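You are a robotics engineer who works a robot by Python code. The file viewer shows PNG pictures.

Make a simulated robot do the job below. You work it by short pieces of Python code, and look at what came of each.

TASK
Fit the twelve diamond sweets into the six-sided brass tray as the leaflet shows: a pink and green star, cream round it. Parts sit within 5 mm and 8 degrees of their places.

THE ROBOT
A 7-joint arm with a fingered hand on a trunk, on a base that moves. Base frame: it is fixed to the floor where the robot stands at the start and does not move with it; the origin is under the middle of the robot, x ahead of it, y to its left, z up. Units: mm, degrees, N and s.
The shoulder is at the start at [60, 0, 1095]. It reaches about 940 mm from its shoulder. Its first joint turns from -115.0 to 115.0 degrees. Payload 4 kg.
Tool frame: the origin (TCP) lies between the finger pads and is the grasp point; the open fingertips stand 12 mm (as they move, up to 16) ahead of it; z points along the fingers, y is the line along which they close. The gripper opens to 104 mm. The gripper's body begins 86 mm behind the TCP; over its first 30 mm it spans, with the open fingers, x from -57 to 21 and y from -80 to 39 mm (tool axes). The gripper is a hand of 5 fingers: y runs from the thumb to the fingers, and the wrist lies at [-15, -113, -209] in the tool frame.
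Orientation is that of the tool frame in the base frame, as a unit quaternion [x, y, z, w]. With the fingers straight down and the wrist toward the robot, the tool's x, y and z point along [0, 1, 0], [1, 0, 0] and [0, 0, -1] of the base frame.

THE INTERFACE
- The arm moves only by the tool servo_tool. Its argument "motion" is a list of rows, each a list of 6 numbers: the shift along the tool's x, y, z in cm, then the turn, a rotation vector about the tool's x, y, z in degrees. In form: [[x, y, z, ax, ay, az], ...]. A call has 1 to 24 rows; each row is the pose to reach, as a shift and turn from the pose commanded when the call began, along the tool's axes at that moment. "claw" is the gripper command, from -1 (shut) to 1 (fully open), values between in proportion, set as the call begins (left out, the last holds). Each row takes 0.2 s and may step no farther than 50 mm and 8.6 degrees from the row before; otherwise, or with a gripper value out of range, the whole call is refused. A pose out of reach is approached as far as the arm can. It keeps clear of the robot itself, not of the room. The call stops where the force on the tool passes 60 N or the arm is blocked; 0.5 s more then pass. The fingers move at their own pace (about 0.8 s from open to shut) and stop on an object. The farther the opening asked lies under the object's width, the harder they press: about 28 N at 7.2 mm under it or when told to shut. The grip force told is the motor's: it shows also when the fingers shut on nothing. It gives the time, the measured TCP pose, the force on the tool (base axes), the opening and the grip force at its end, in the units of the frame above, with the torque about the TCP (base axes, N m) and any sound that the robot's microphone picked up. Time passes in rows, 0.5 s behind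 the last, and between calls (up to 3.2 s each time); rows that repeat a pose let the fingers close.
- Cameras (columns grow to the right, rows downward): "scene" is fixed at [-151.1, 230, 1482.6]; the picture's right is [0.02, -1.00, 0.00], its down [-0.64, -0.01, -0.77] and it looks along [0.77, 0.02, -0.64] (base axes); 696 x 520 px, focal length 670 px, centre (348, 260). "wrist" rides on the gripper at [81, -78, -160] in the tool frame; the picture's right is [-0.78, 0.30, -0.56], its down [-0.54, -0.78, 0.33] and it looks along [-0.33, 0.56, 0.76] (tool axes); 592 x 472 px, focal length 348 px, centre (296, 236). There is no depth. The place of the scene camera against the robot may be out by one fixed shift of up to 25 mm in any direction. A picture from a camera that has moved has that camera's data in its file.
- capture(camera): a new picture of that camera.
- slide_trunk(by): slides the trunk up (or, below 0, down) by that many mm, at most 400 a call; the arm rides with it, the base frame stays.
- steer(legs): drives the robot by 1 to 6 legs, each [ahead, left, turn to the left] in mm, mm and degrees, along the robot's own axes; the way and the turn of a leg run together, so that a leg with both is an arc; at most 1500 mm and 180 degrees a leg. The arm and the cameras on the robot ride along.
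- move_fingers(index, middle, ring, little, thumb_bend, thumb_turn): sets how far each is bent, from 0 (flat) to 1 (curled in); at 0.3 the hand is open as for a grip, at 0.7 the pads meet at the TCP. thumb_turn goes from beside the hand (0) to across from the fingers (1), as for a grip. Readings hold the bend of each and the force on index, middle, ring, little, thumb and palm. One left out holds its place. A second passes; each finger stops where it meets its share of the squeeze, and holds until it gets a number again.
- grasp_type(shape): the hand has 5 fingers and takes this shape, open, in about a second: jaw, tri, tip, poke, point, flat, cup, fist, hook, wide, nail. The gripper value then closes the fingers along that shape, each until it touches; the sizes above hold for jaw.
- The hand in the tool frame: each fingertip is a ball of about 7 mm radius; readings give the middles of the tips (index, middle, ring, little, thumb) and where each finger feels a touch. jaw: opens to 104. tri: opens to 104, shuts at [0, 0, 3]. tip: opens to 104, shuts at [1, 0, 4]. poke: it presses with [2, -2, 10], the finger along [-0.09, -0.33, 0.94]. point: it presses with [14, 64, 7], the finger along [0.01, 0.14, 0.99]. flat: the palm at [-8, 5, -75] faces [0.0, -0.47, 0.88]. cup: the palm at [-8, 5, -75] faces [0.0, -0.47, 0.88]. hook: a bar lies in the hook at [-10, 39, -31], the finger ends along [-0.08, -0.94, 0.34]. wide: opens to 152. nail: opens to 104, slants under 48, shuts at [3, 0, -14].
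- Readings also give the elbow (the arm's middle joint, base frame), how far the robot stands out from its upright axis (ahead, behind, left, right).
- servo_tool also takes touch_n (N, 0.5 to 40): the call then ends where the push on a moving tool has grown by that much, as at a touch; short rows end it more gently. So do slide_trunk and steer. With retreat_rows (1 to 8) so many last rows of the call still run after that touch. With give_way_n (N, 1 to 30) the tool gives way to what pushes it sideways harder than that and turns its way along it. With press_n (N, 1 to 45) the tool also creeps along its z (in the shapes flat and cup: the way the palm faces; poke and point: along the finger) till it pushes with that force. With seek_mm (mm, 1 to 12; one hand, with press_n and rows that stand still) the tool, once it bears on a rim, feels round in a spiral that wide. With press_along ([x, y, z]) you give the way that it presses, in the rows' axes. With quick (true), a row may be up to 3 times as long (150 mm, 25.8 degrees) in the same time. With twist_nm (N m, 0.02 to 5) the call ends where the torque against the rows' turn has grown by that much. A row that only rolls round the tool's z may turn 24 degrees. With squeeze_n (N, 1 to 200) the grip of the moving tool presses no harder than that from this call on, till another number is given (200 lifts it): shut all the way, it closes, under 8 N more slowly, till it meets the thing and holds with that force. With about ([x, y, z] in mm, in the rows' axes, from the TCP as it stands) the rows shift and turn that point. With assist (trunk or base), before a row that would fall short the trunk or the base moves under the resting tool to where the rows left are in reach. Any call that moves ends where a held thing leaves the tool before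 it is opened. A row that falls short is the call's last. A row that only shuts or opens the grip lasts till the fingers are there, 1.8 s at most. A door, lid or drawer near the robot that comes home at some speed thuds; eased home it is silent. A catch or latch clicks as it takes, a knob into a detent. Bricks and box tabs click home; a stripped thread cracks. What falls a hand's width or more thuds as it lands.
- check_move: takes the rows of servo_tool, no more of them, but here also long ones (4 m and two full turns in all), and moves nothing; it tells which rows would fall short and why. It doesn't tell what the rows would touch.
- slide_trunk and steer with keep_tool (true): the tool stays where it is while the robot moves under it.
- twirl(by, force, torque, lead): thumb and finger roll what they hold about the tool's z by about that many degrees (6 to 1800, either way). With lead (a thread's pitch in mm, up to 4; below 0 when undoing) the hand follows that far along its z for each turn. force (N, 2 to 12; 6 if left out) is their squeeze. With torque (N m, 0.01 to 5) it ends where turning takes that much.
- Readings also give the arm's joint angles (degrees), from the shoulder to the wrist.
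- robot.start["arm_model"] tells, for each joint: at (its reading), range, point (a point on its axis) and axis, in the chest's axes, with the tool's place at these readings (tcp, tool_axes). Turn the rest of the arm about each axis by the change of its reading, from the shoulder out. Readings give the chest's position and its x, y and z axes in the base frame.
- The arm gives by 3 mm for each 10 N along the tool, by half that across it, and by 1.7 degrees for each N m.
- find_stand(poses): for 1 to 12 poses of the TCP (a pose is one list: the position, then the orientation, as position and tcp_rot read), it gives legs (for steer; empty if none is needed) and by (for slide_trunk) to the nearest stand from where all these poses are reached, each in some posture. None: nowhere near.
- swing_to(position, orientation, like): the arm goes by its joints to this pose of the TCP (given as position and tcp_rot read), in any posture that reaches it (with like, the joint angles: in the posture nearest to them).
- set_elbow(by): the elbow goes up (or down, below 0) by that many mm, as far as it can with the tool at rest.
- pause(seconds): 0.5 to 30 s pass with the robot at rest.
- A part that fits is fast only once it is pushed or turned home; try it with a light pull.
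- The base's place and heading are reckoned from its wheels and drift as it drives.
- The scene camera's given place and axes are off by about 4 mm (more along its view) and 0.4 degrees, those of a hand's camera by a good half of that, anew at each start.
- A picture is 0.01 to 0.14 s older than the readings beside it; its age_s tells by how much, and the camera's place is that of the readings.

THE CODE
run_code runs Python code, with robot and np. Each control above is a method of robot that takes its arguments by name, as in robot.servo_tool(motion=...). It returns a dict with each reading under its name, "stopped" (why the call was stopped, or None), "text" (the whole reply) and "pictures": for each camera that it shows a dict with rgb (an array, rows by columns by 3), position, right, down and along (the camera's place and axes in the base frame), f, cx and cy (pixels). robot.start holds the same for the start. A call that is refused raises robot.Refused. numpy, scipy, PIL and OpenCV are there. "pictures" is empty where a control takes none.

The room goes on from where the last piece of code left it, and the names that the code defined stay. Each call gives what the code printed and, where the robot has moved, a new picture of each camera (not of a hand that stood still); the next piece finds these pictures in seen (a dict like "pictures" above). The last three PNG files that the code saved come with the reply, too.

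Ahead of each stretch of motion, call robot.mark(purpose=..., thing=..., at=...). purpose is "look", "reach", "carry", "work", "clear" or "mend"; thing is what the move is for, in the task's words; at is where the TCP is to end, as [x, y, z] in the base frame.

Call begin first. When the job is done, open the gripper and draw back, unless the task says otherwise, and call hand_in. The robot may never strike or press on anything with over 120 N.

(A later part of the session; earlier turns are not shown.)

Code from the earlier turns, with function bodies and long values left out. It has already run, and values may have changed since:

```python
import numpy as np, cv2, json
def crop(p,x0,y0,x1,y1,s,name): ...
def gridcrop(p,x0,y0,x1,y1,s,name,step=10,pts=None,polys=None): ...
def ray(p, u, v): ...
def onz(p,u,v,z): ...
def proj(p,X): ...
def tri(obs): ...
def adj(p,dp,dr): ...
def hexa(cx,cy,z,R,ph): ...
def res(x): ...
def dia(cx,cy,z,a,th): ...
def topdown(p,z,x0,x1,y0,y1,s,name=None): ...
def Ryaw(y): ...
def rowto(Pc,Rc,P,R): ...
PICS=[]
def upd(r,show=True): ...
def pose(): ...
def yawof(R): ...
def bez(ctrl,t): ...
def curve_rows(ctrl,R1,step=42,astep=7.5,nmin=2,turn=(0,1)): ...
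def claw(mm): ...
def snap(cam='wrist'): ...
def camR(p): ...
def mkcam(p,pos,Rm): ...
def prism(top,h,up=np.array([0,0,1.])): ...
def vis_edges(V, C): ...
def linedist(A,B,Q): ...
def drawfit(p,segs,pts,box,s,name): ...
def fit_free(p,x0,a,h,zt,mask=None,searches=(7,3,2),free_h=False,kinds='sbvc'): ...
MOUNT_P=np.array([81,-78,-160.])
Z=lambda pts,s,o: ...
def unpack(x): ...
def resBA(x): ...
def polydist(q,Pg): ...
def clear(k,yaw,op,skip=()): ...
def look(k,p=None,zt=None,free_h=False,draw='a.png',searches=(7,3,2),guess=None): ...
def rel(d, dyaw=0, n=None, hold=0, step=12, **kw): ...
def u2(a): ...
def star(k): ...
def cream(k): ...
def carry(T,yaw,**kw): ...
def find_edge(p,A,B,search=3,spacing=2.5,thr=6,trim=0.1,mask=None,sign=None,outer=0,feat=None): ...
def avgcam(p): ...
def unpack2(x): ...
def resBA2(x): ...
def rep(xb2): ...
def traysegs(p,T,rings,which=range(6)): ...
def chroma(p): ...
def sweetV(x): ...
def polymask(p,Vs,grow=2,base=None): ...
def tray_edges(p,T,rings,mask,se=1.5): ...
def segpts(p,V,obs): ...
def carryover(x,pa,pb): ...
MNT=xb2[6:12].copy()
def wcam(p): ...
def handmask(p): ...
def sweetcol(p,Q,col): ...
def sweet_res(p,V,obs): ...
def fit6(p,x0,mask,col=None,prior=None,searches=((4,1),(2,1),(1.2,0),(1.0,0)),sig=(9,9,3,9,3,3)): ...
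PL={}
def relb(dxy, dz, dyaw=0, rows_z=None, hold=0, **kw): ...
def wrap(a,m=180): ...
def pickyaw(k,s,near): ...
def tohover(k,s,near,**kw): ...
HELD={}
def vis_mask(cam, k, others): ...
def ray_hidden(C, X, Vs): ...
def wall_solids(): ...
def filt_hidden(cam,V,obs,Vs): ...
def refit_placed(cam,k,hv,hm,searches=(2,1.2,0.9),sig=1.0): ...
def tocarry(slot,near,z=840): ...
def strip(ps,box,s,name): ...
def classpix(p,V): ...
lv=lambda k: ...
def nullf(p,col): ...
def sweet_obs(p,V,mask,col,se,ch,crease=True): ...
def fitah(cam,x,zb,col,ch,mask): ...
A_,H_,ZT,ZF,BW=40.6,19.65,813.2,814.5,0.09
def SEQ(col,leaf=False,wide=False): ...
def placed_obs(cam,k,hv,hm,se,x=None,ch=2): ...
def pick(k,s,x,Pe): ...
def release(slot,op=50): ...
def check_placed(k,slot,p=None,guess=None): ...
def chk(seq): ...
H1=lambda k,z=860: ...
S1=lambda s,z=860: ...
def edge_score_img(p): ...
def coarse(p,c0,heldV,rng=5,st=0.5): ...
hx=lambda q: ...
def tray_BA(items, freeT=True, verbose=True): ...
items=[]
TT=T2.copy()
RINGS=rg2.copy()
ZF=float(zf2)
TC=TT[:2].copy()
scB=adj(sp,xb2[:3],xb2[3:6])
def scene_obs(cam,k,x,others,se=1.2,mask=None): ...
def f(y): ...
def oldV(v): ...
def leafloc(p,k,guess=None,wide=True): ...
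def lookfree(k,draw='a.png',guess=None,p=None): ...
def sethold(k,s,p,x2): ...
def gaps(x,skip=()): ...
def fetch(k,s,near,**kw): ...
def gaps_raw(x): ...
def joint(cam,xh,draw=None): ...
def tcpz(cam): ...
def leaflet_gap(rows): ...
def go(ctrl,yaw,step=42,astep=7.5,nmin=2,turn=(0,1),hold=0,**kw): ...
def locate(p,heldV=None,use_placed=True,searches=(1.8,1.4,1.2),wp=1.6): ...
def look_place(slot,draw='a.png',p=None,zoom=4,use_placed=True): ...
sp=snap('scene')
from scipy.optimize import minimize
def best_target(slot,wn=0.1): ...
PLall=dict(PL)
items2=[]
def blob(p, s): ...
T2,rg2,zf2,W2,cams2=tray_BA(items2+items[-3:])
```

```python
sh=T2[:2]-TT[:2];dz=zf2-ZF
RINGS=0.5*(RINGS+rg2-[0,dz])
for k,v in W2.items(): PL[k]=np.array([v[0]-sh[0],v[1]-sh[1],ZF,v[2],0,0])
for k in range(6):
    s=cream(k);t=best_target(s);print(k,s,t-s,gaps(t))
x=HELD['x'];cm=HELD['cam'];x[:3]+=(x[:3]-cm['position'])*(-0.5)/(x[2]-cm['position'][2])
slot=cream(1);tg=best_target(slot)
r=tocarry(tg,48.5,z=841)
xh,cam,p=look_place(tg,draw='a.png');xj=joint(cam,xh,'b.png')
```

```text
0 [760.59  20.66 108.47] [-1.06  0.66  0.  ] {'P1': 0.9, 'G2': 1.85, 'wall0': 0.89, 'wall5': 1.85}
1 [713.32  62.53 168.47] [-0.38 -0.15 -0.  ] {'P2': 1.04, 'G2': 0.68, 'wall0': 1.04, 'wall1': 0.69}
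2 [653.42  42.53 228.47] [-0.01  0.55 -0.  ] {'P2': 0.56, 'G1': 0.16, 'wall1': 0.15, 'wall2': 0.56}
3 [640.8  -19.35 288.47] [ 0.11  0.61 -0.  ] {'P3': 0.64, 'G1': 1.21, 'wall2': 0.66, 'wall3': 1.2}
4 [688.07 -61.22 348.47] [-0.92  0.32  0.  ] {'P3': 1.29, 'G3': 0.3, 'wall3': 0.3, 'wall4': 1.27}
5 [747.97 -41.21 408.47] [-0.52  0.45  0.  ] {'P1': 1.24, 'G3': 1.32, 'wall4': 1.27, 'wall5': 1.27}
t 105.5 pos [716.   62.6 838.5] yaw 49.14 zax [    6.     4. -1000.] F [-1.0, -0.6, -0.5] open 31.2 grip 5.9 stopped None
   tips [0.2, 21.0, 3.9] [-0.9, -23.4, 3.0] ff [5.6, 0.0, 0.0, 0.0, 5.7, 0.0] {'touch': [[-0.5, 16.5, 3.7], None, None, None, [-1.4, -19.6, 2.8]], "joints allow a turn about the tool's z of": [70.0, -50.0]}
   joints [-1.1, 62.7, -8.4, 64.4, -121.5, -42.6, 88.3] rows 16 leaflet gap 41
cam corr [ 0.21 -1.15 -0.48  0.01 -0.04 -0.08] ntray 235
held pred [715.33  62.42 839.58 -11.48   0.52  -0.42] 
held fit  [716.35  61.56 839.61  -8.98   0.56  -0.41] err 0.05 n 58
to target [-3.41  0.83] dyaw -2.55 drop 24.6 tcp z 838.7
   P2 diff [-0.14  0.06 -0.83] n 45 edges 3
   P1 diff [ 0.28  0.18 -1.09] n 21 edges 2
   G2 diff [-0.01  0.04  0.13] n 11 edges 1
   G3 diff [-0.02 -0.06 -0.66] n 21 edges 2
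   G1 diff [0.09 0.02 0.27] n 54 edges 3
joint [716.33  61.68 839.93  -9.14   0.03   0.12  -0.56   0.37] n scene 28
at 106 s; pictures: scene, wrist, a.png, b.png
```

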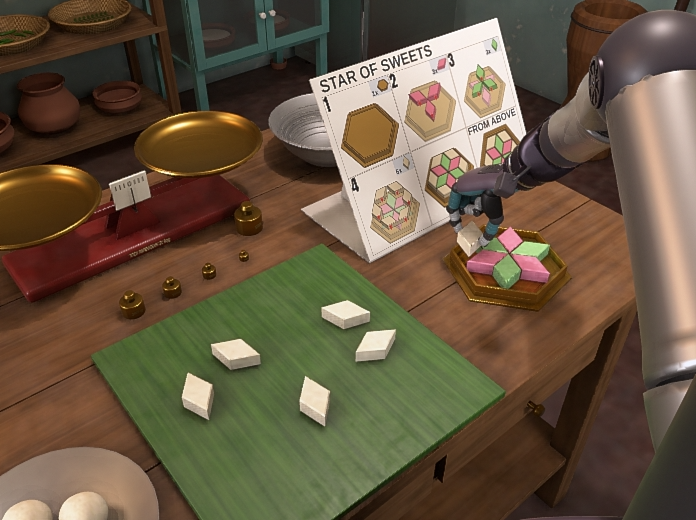

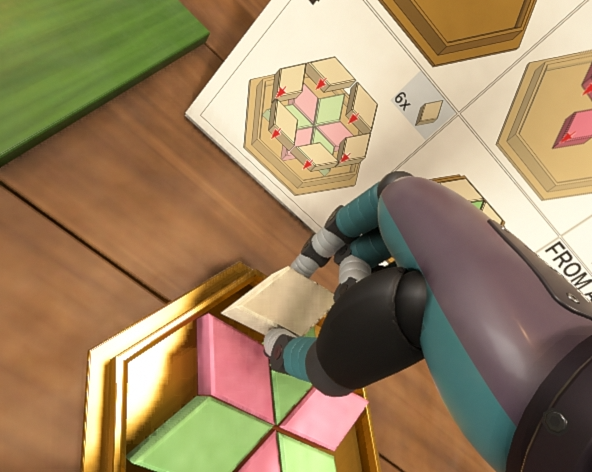

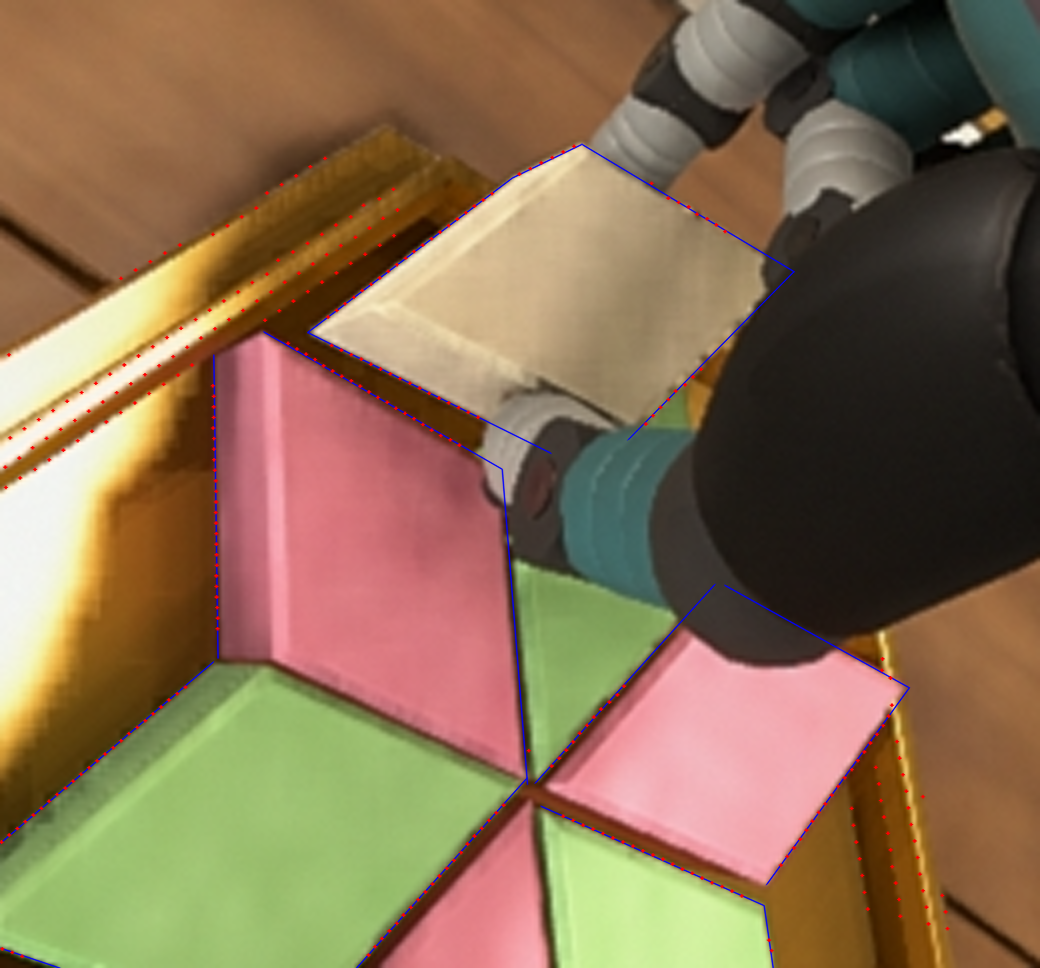

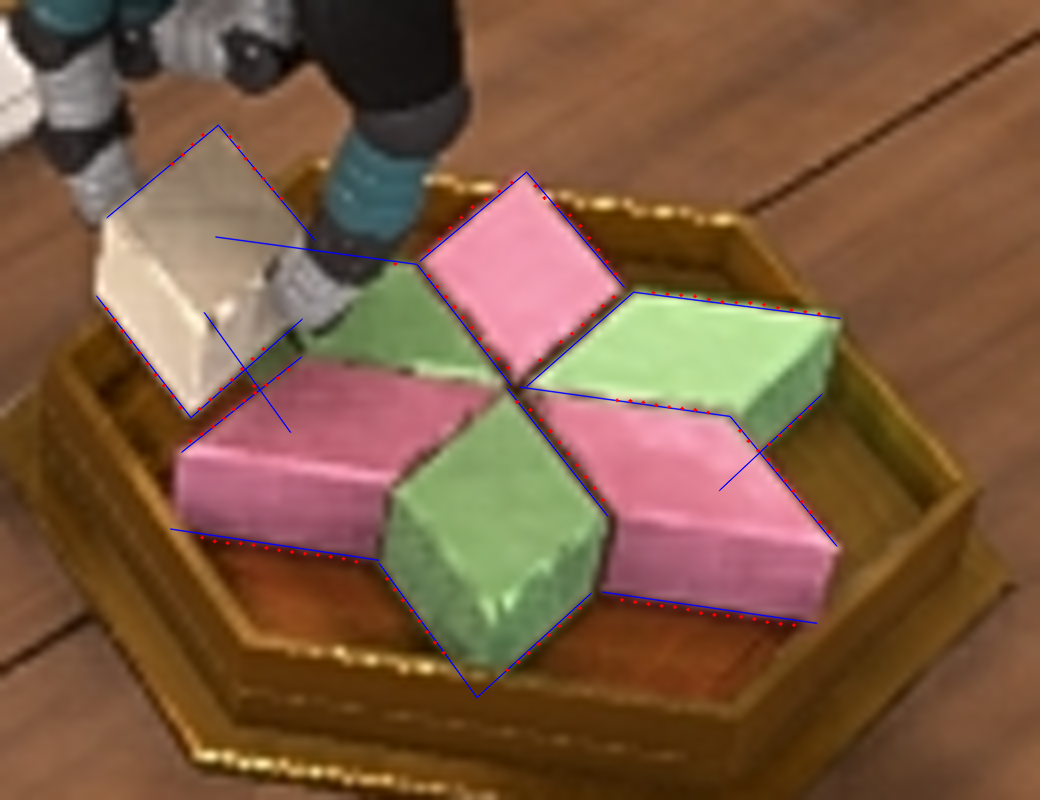

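```python
ZREL=829.6
def insert(tg,est,cam,k_over=0.55):
    d=tg[:2]-est[:2];m=np.linalg.norm(d);d=d*max(m-k_over,0.6*m)/max(m,1e-6)
    HELD.update(x=est.copy(),cam=cam)
    r=relb(d,ZREL-tcpz(cam),wrap(tg[2]-est[3])*0.9,[0.06,0.18,0.4,0.65,0.87,1],touch_n=1.5,hold=2)
    xh,cam,p=look_place(tg);xj=joint(cam,xh,'b.png');print(gaps(xh[[0,1,3]]),gaps(xj[[0,1,3]]))
    return r,xh,xj,cam
r,xh,xj,cam=insert(tg,0.5*(xh+xj),cam)
```

```text
t 107.3 pos [712.5  64.1 831.5] yaw 47.18 zax [    4.     5. -1000.] F [0.4, -0.3, -0.1] open 30.3 grip 6.1 stopped None
   tips [0.2, 21.0, 3.9] [-0.3, -23.7, 2.7] ff [5.7, 0.0, 0.0, 0.1, 5.7, 0.0] {'mean force': [0.14, 0.25, -0.26], 'touch': [[-0.2, 17.3, 4.3], None, None, None, [0.1, -19.1, 2.5]], "joints allow a turn about the tool's z of": [60.0, -50.0]}
cam corr [ 0.52 -1.68 -0.53  0.03 -0.01 -0.11] ntray 222
held pred [713.66  62.32 831.86 -11.07   0.26   0.04] 
held fit  [713.02  62.62 831.84 -13.05   0.75   0.25] err 0.12 n 51
to target [-0.08 -0.24] dyaw 1.51 drop 16.8 tcp z 830.9
   P2 diff [-0.05  0.01 -0.18] n 24 edges 1
   P1 diff [ 0.31  0.17 -1.07] n 22 edges 2
   G3 diff [ 0.02 -0.09 -0.76] n 22 edges 2
   G1 diff [ 0.   -0.01  0.21] n 49 edges 2
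joint [713.17  62.58 831.54 -12.89   1.27  -0.71  -0.59   0.45] n scene 19
{'P2': 1.28, 'G2': 0.12, 'wall0': 0.55, 'wall1': -0.31} {'P2': 1.38, 'G2': 0.12, 'wall0': 0.5, 'wall1': -0.14}
at 107 s; pictures: scene, wrist, a.png, b.png
```

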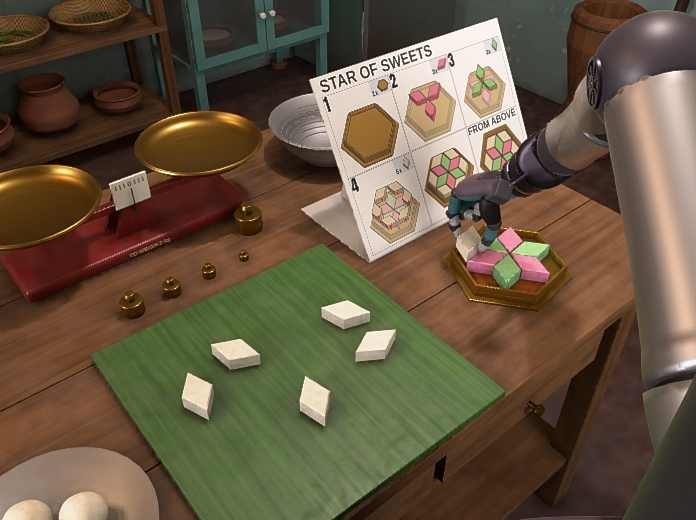

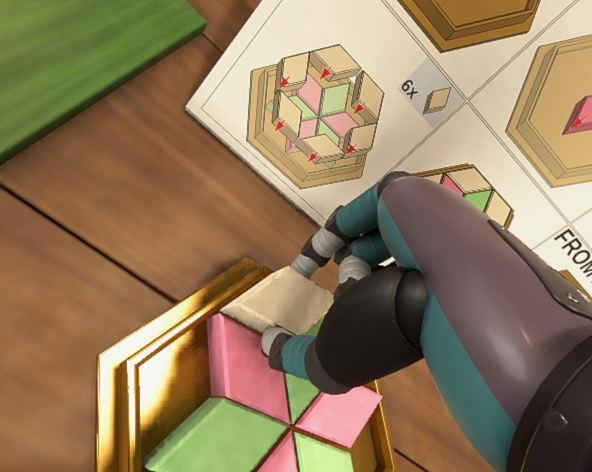

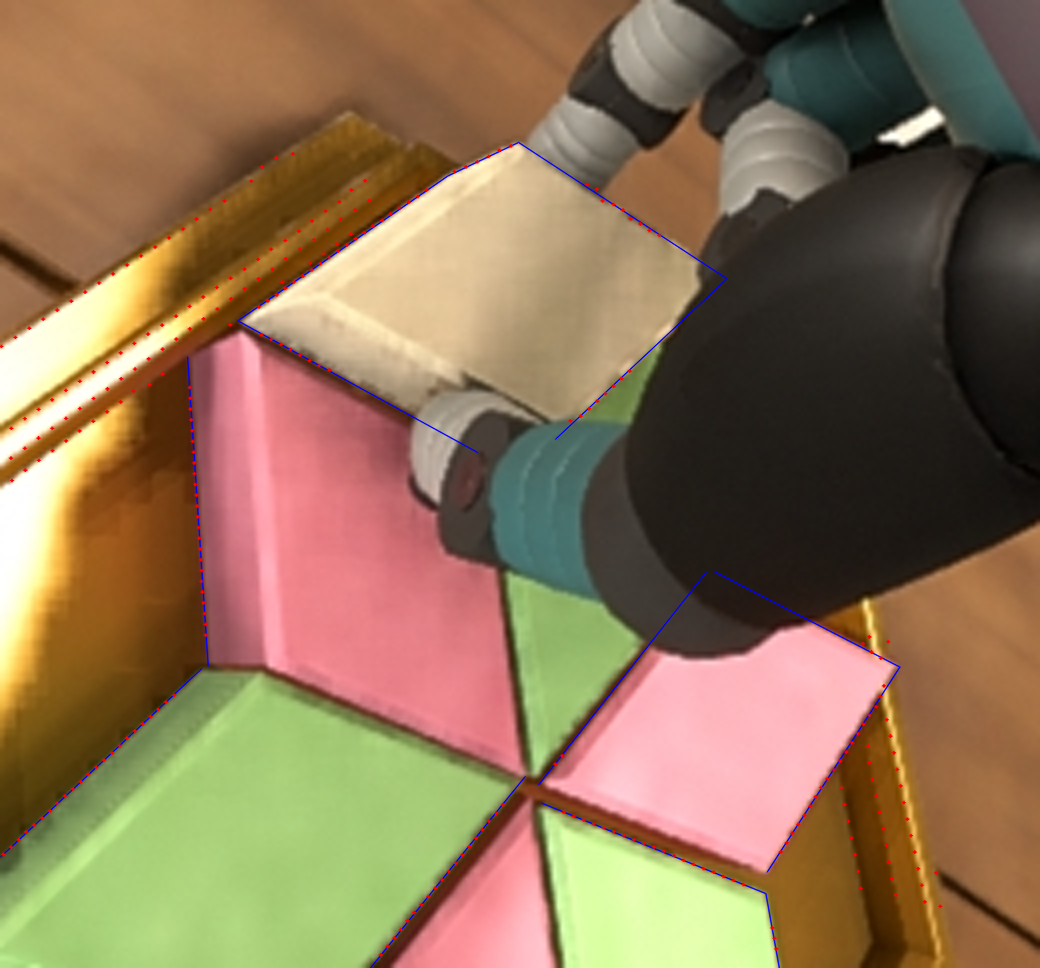

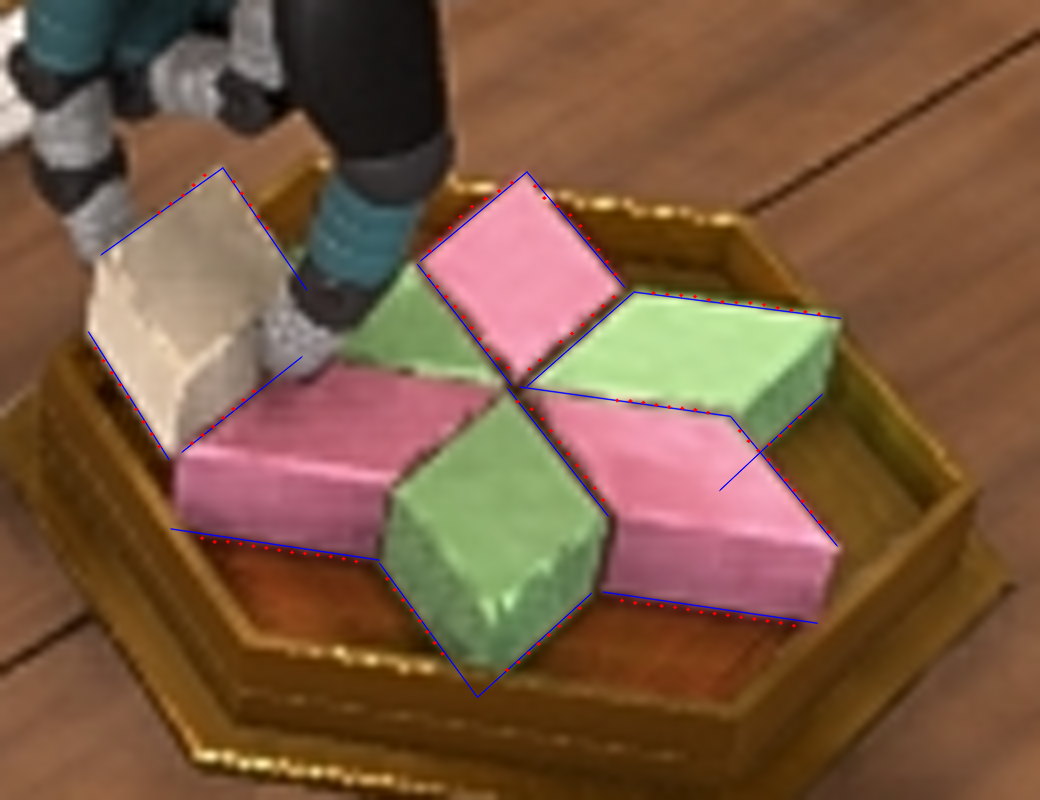

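```python
def finish(tg,est,cam,lim=-0.1):
    HELD.update(x=est.copy(),cam=cam)
    d=(tg[:2]-est[:2])*0.7
    r=relb(d,min(ZREL-0.3-tcpz(cam),1.5),wrap(tg[2]-est[3])*0.9,[0.5,1],touch_n=1.5,hold=2)
    xh,cam,p=look_place(tg);g=gaps(xh[[0,1,3]]);print(g)
    ok=min(g.values())>lim and r['mean force'][2]<0.4
    if ok: let_go(xh)
    return ok,xh,cam
def check_placed(k,slot,p=None,guess=None):
    p=p or snap();old=[j for j in PL if j!=k];PL[k]=np.array([slot[0],slot[1],ZF,slot[2],0,0]) if guess is None else np.array(guess)
    cam,d,te,so=locate(p,None,use_placed=old);hm=handmask(p);s_=[];p_=[];print('cam corr',d)
    for j in PL:
        y,ob=refit_placed(cam,j,[],hm,searches=(3,2,1.3,1.1) if j==k else(2,1.3,1.1),sig=2 if j==k else 1);a,b=segpts(cam,sweetV(y),ob);s_+=a;p_+=b
        if len(b)>8 or j==k: print('  ',j,'seen',y[[0,1,3]],'diff',(y-PL[j])[[0,1,3]],'n',len(b),'edges',len(ob),'err %.2f'%(np.median(np.abs(sweet_res(cam,sweetV(y),ob))) if len(b) else 0))
        if j==k: PL[k]=y
    cc=proj(cam,np.r_[TC,810])[0]
    drawfit(cam,s_,p_,(min(cc[0]-130,200),min(cc[1]-130,230),max(cc[0]+130,345),max(cc[1]+130,365)),4,'b.png')
    return cam
def let_go(xh):
    k=HELD['k'];cam=release(xh[[0,1,3]],op=44);print(gaps(PL[k][[0,1,3]],skip=[k]))
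    crop(snap('scene'),440,200,580,315,8,'c.png')
ok,xh,cam=finish(tg,0.5*(xh+xj),cam)
```

```text
t 108.3 pos [713.3  62.6 831.6] yaw 48.31 zax [    3.     3. -1000.] F [0.1, 0.4, -0.6] open 30.3 grip 6.4 stopped None
   tips [0.2, 21.0, 3.9] [-0.3, -23.7, 2.7] ff [5.7, 0.1, 0.1, 0.1, 5.8, 0.0] {'mean force': [-0.15, -0.05, -0.85], 'touch': [[0.3, 17.0, 4.0], None, None, None, [-0.3, -19.1, 2.8]], "joints allow a turn about the tool's z of": [70.0, -50.0]}
cam corr [ 0.37 -1.16 -1.12  0.02 -0.   -0.07] ntray 224
held pred [713.23  62.69 830.81 -11.81   1.    -0.17] 
held fit  [712.85  62.55 830.83 -11.63   1.17  -0.08] err 0.09 n 42
to target [ 0.09 -0.17] dyaw 0.09 drop 15.8 tcp z 830.0
   P2 diff [-0.06  0.01 -0.2 ] n 24 edges 1
   P1 diff [ 0.54  0.26 -1.06] n 23 edges 2
   G3 diff [-0.05 -0.   -0.57] n 21 edges 2
   G1 diff [-0.    0.    0.14] n 49 edges 2
{'P2': 1.15, 'G2': 0.83, 'wall0': 0.96, 'wall1': 0.46}
t 109.8 pos [713.2  62.7 831.6] yaw 48.31 zax [    3.     3. -1000.] F [0.1, 0.5, -0.5] open 44.2 grip 0.1 stopped None
   tips [0.3, 28.2, 2.9] [0.5, -31.2, 3.2] ff [0.1, 0.1, 0.1, 0.0, 0.0, 0.1] {'mean force': [0.11, 0.04, -0.36], "joints allow a turn about the tool's z of": [70.0, -50.0]}
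cam corr [ 0.17 -1.22 -1.71 -0.03 -0.1  -0.05]
   P2 seen [688.32  35.77 107.79] diff [-0.07  0.27 -0.29] n 42 edges 2 err 0.07
   P1 seen [735.96  -5.89 348.05] diff [ 0.38  0.31 -1.2 ] n 22 edges 2 err 0.18
   G2 seen [723.08  28.07  49.02] diff [-0.03  0.08  0.58] n 9 edges 1 err 0.07
   G3 seen [710.9  -34.52 108.79] diff [-0.15 -0.02 -0.53] n 21 edges 2 err 0.06
   G1 seen [664.25   9.37 169.05] diff [ 0.01 -0.03  0.25] n 49 edges 2 err 0.11
   C3 seen [712.3   61.92 -11.79] diff [-0.55 -0.63 -0.16] n 19 edges 1 err 0.05
{'P2': 0.4, 'G2': 0.32, 'wall0': 1.77, 'wall1': 0.8}
at 110 s; pictures: scene, wrist, a.png, b.png, c.png
```

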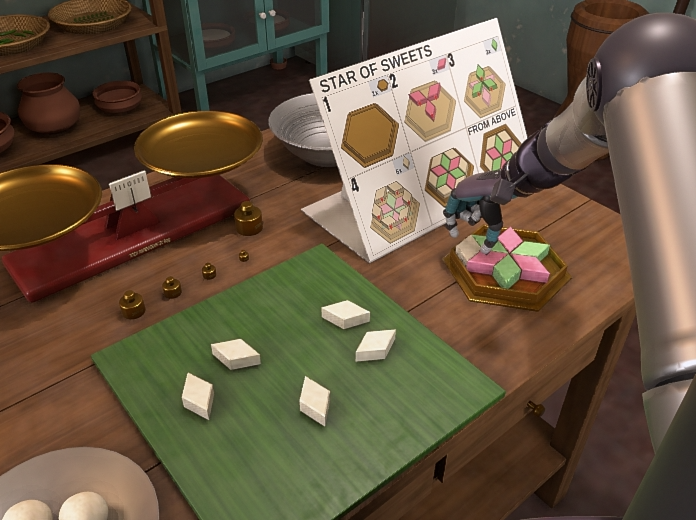

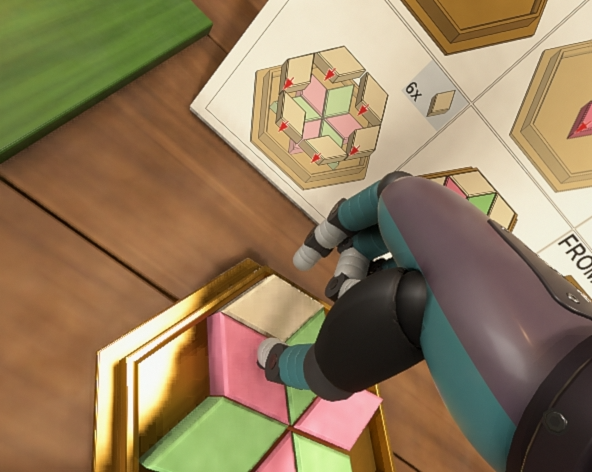

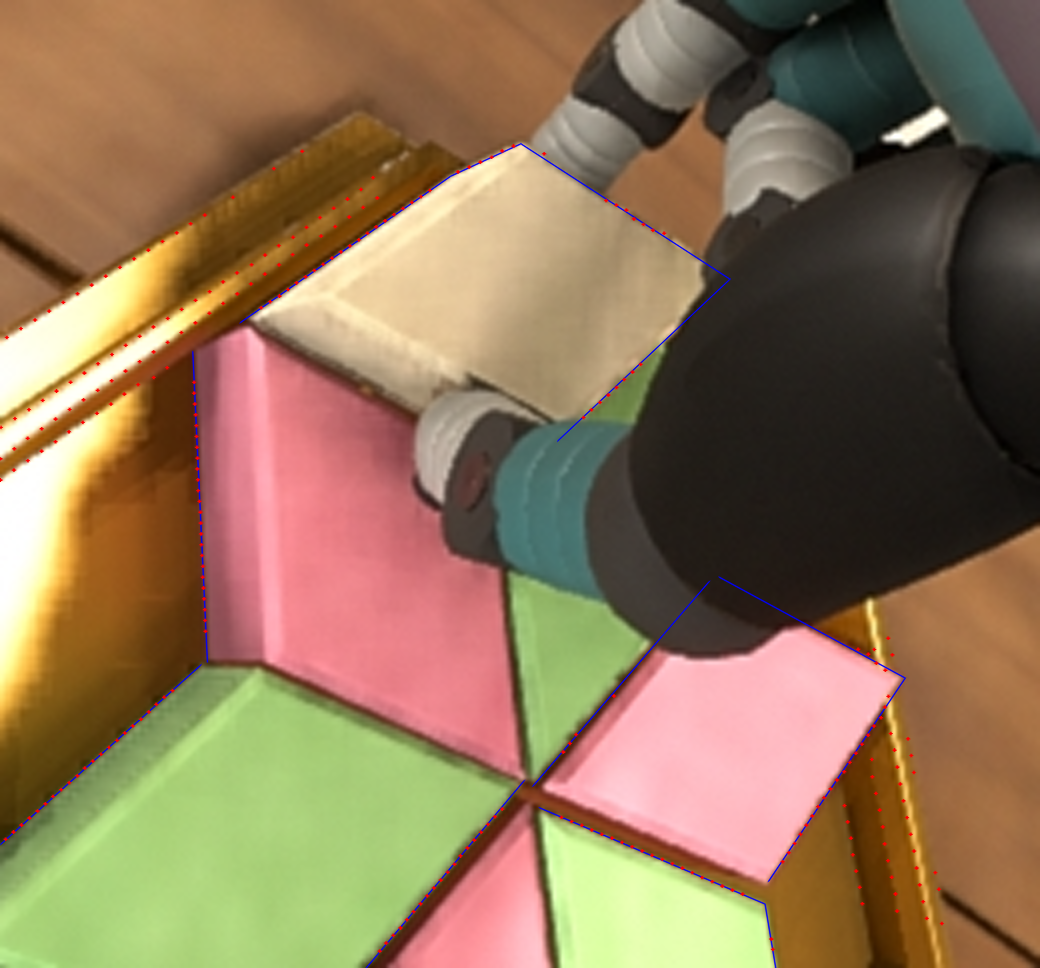

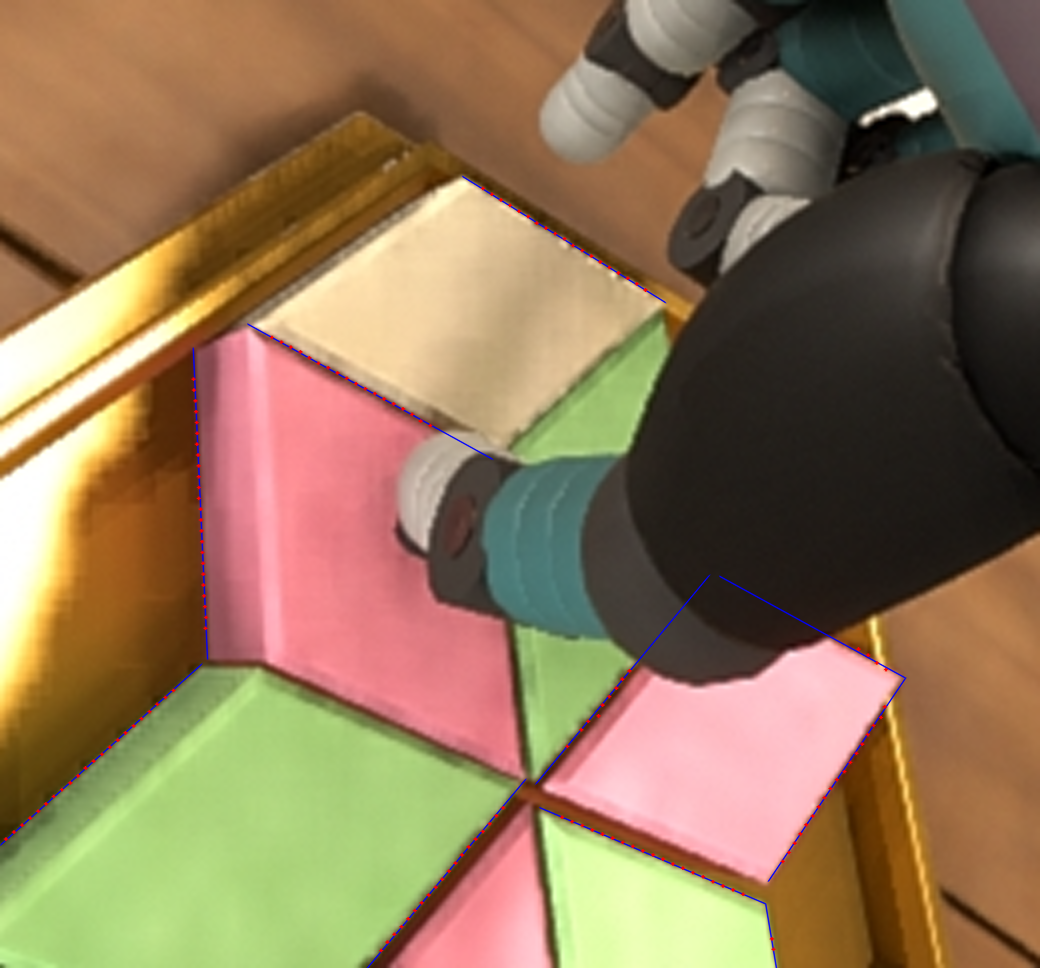

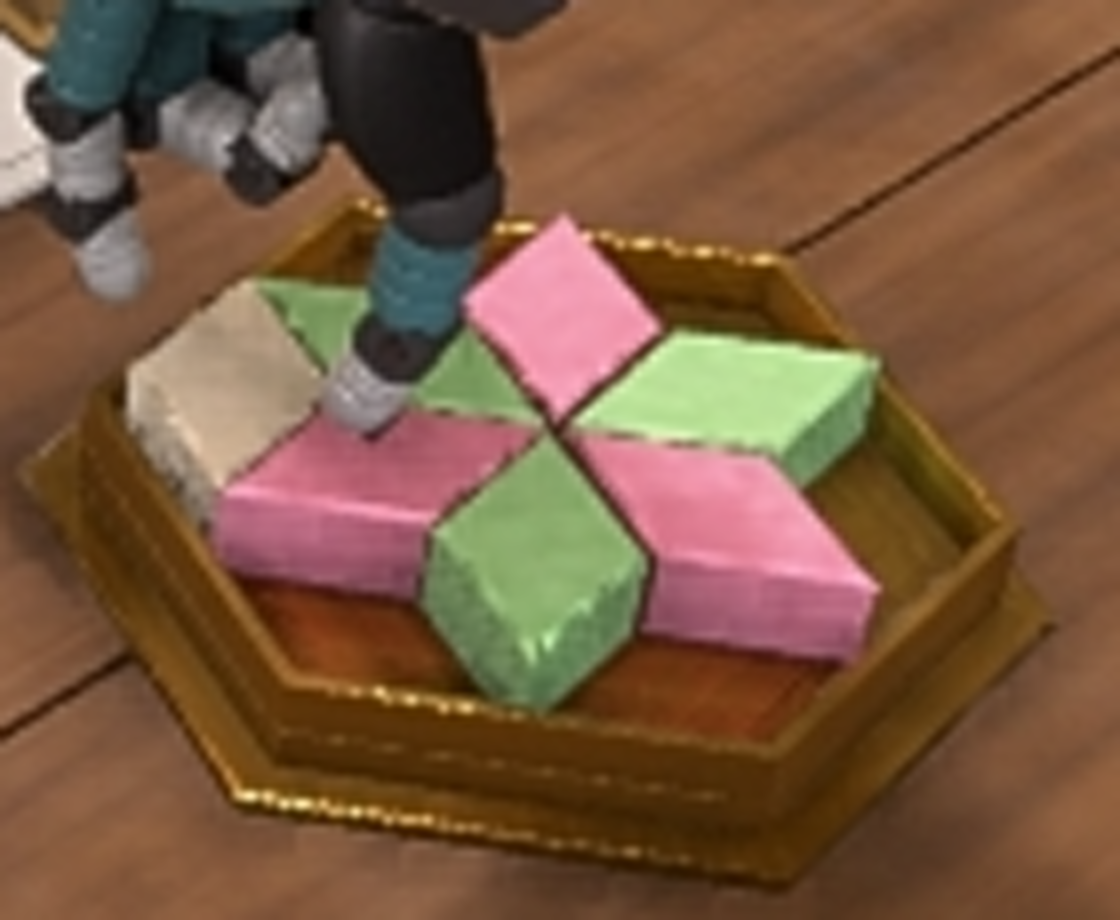

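```python
PL['C3'][[0,1,3]]=[712.5,62.1,168.3];PL['P1'][[0,1,3]]=[735.7,-6.1,348.8];PL['G3'][3]=109.0
x3=fetch('C6',1,83)
if x3 is not None:
    slot=cream(4);tg=best_target(slot);print(tg,gaps(tg))
    r=tocarry(tg,48.5,z=842)
    xh,cam,p=look_place(tg,draw='b.png');xj=joint(cam,xh,'c.png')
```

```text
C6 yaw 83.0 clear [(np.float64(70.2), 'C4'), (np.float64(73.4), 'C2')]
t 112.9 pos [410.  291.2 834.5] yaw 82.78 zax [    4.    -4. -1000.] F [-0.2, 0.4, 0.1] open 48.1 grip 0.1 stopped None
   tips [-0.2, 32.8, 3.8] [0.0, -33.4, 3.8] ff [0.1, 0.0, 0.0, 0.1, 0.1, 0.1] {"joints allow a turn about the tool's z of": [10.0, -300.0]}
   joints [-13.4, 43.0, 16.3, 111.4, -106.8, -20.8, 52.2] rows 14 leaflet gap 68
C6 fit [410.71 291.02  24.04] err 0.12 n 99 moved [-0.8  -0.45  1.06] cam [ 0.47 -0.09  0.17] sd 0.47 ['C1', 'C5', 'C6'] TCP [411.25 292.07 834.7 ] in tool [ 0.5  -1.02 21.4 ]
descent [ -0.17  -0.38 -21.4 ] dyaw 0.7
t 114.4 pos [411.6 293.3 814.5] yaw 83.81 zax [    2.     2. -1000.] F [-1.1, 0.0, 0.0] open 48.1 grip 0.1 stopped None
   tips [-0.2, 32.8, 3.8] [0.0, -33.4, 3.8] ff [0.0, 0.1, 0.0, 0.0, 0.0, 0.0] {"joints allow a turn about the tool's z of": [0.0, -300.0]}
C6 fit [409.15 291.48  23.7 ] err 0.08 n 74 moved [-2.35  0.01  0.71] cam [ 0.26 -0.15 -0.17] sd 0.57 ['C5', 'C6'] TCP [411.84 293.41 814.14] in tool [ 2.47 -2.21  0.83]
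t 116.0 pos [411.6 293.2 814.4] yaw 83.81 zax [    2.     2. -1000.] F [-0.8, 0.2, 0.6] open 31.8 grip 5.6 stopped None
   tips [0.4, 22.3, 3.7] [-0.4, -22.7, 3.2] ff [4.9, 0.0, 0.0, 0.1, 4.8, 0.0] {'mean force': [-0.15, -0.13, 0.05], 'touch': [[0.1, 18.1, 5.1], None, None, None, [0.0, -16.9, 3.3]], "joints allow a turn about the tool's z of": [0.0, -300.0]}
C6 fit [409.33 293.57  24.03] err 0.14 n 57 moved [-2.18  2.1   1.04] cam [ 0.25 -0.25 -0.02] sd 0.59 ['C5', 'C6'] TCP [411.78 293.21 814.14] in tool [2.48 0.09 0.83]
   rel yaw 0.22
[687.17 -60.88 348.47] {'P3': 1.28, 'G3': 0.33, 'wall3': 0.33, 'wall4': 1.28}
t 119.8 pos [688.  -65.6 840.3] yaw 48.16 zax [    2.    -5. -1000.] F [-0.7, 0.0, -0.4] open 30.4 grip 5.8 stopped None
   tips [0.4, 22.3, 3.7] [-0.4, -22.7, 3.2] ff [5.0, 0.0, 0.1, 0.0, 4.7, 0.1] {'touch': [[-0.6, 18.7, 4.6], None, None, None, [-0.1, -17.0, 2.3]], "joints allow a turn about the tool's z of": [80.0, -60.0]}
   joints [10.3, 61.3, -10.0, 66.8, -121.1, -49.4, 78.6] rows 15 leaflet gap 153
cam corr [ 0.43 -0.07  0.43  0.07  0.07 -0.05] ntray 317
held pred [686.74 -63.01 840.08 -11.44  -0.17   0.18] 
held fit  [687.72 -63.61 839.68 -11.31  -0.37   0.25] err 0.11 n 69
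to target [-0.55  2.73] dyaw -0.22 drop 24.7 tcp z 841.2
   P2 diff [-0.05  0.35 -0.04] n 22 edges 2
   P3 diff [-0.64 -0.12  0.79] n 56 edges 3
   P1 diff [-0.43  0.55  0.76] n 20 edges 2
   G2 diff [ 0.15 -0.03  0.36] n 15 edges 1
   G1 diff [ 0.2  -0.17 -0.05] n 41 edges 2
   C3 diff [ 0.5  -0.41 -0.21] n 31 edges 2
joint [687.93 -63.69 839.34 -11.16  -0.02   0.44  -0.77   0.66] n scene 32
at 120 s; pictures: scene, wrist, a.png, b.png, c.png
```

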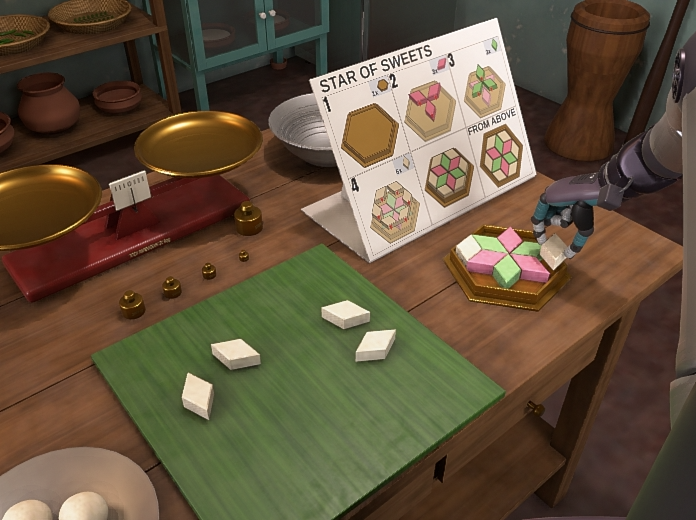

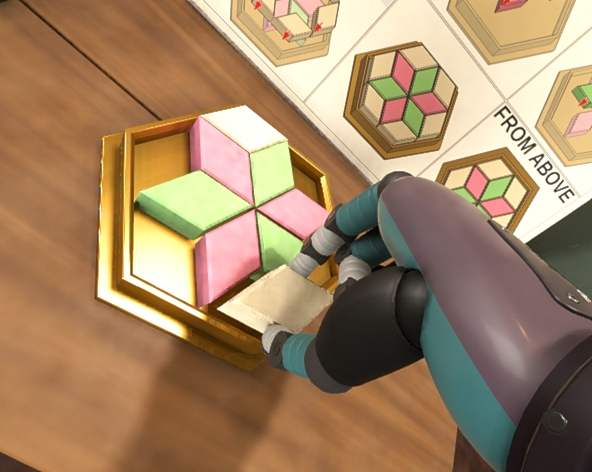

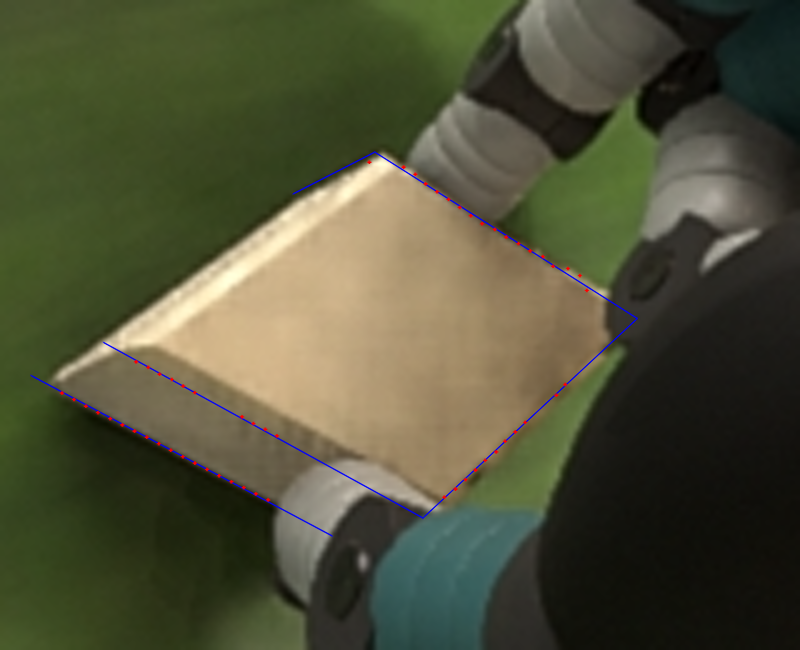

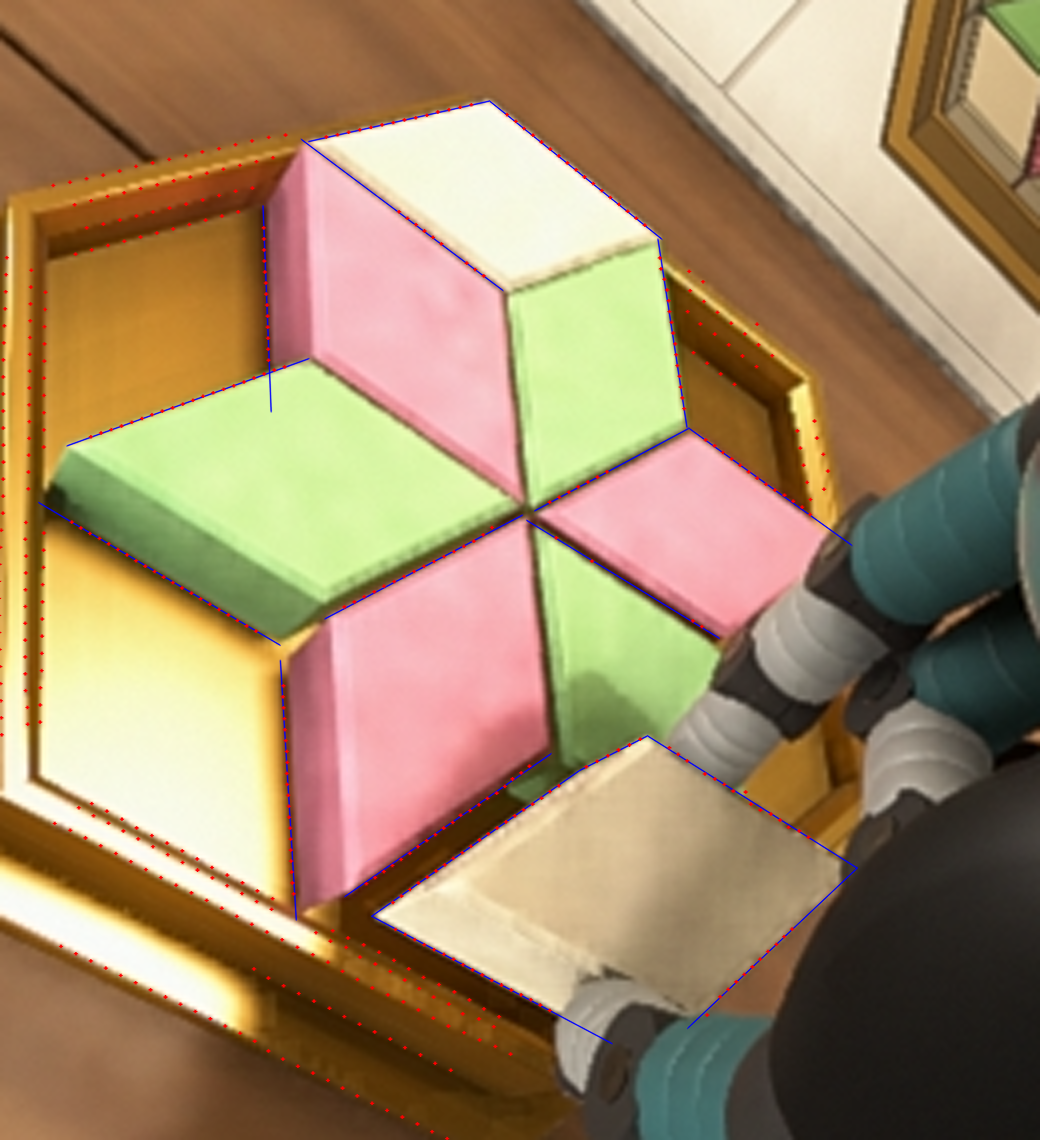

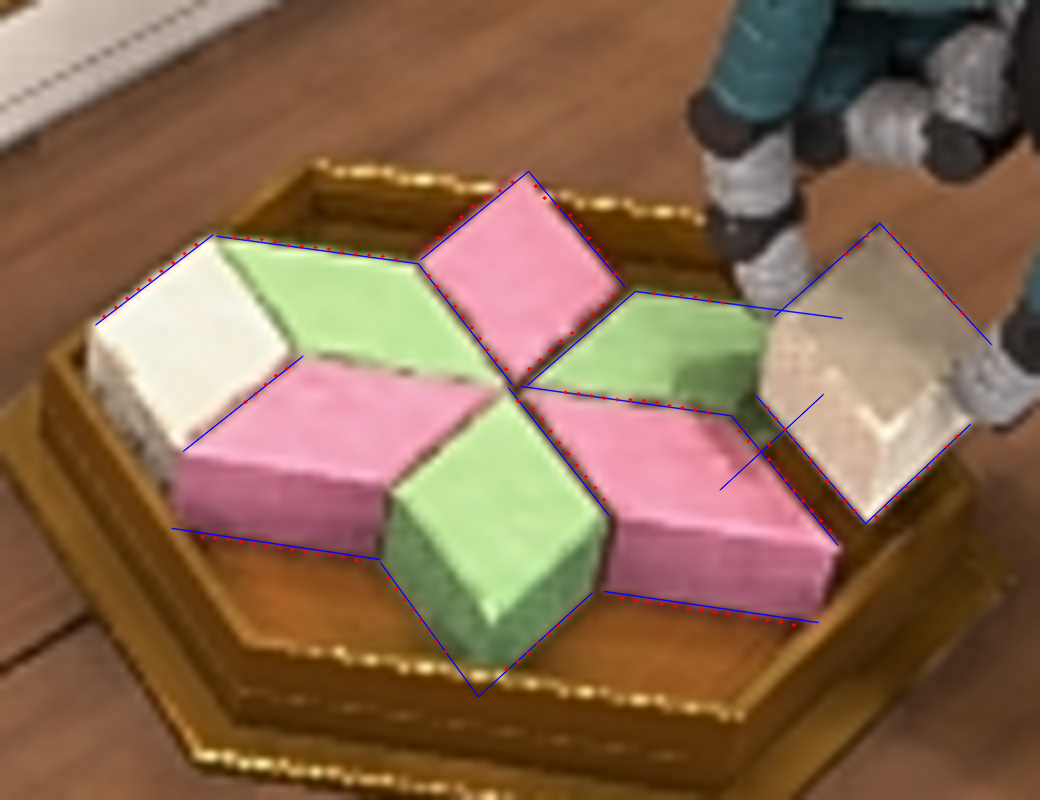

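```python
ZREL=829.2
r,xh,xj,cam=insert(tg,0.5*(xh+xj),cam)
```

```text
t 121.8 pos [687.8 -60.7 830.1] yaw 47.80 zax [    0.     0. -1000.] F [-0.5, -0.2, -0.6] open 30.8 grip 6.3 stopped None
   tips [-1.0, 22.0, 4.3] [-0.4, -22.7, 3.2] ff [4.9, 0.1, 0.0, 0.0, 5.0, 0.0] {'mean force': [0.04, 0.05, -0.62], 'touch': [[-0.1, 18.2, 4.0], None, None, None, [0.3, -16.8, 3.3]], "joints allow a turn about the tool's z of": [80.0, -60.0]}
cam corr [ 0.74 -1.23  0.2   0.05  0.16 -0.04] ntray 325
held pred [687.48 -60.01 828.39 -11.44   0.17   0.57] 
held fit  [687.34 -59.87 828.39 -12.85   0.25   0.6 ] err 0.11 n 45
to target [-0.17 -1.01] dyaw 1.32 drop 13.4 tcp z 830.3
   P2 diff [0.03 0.31 0.07] n 22 edges 2
   P3 diff [-0.28  0.34 -0.86] n 43 edges 3
   P1 diff [-0.17  0.38  0.27] n 23 edges 2
   G2 diff [ 0.17 -0.03  0.51] n 15 edges 1
   G1 diff [ 0.22 -0.29 -0.06] n 43 edges 2
   C3 diff [ 0.56 -0.36 -0.05] n 33 edges 2
joint [687.47 -60.01 828.11 -12.37   1.11   0.46  -0.61   0.54] n scene 18
{'P3': -0.32, 'G3': -0.75, 'wall3': 0.97, 'wall4': 1.49} {'P3': 0.11, 'G3': -0.65, 'wall3': 1.03, 'wall4': 1.57}
at 122 s; pictures: scene, wrist, a.png, b.png
```

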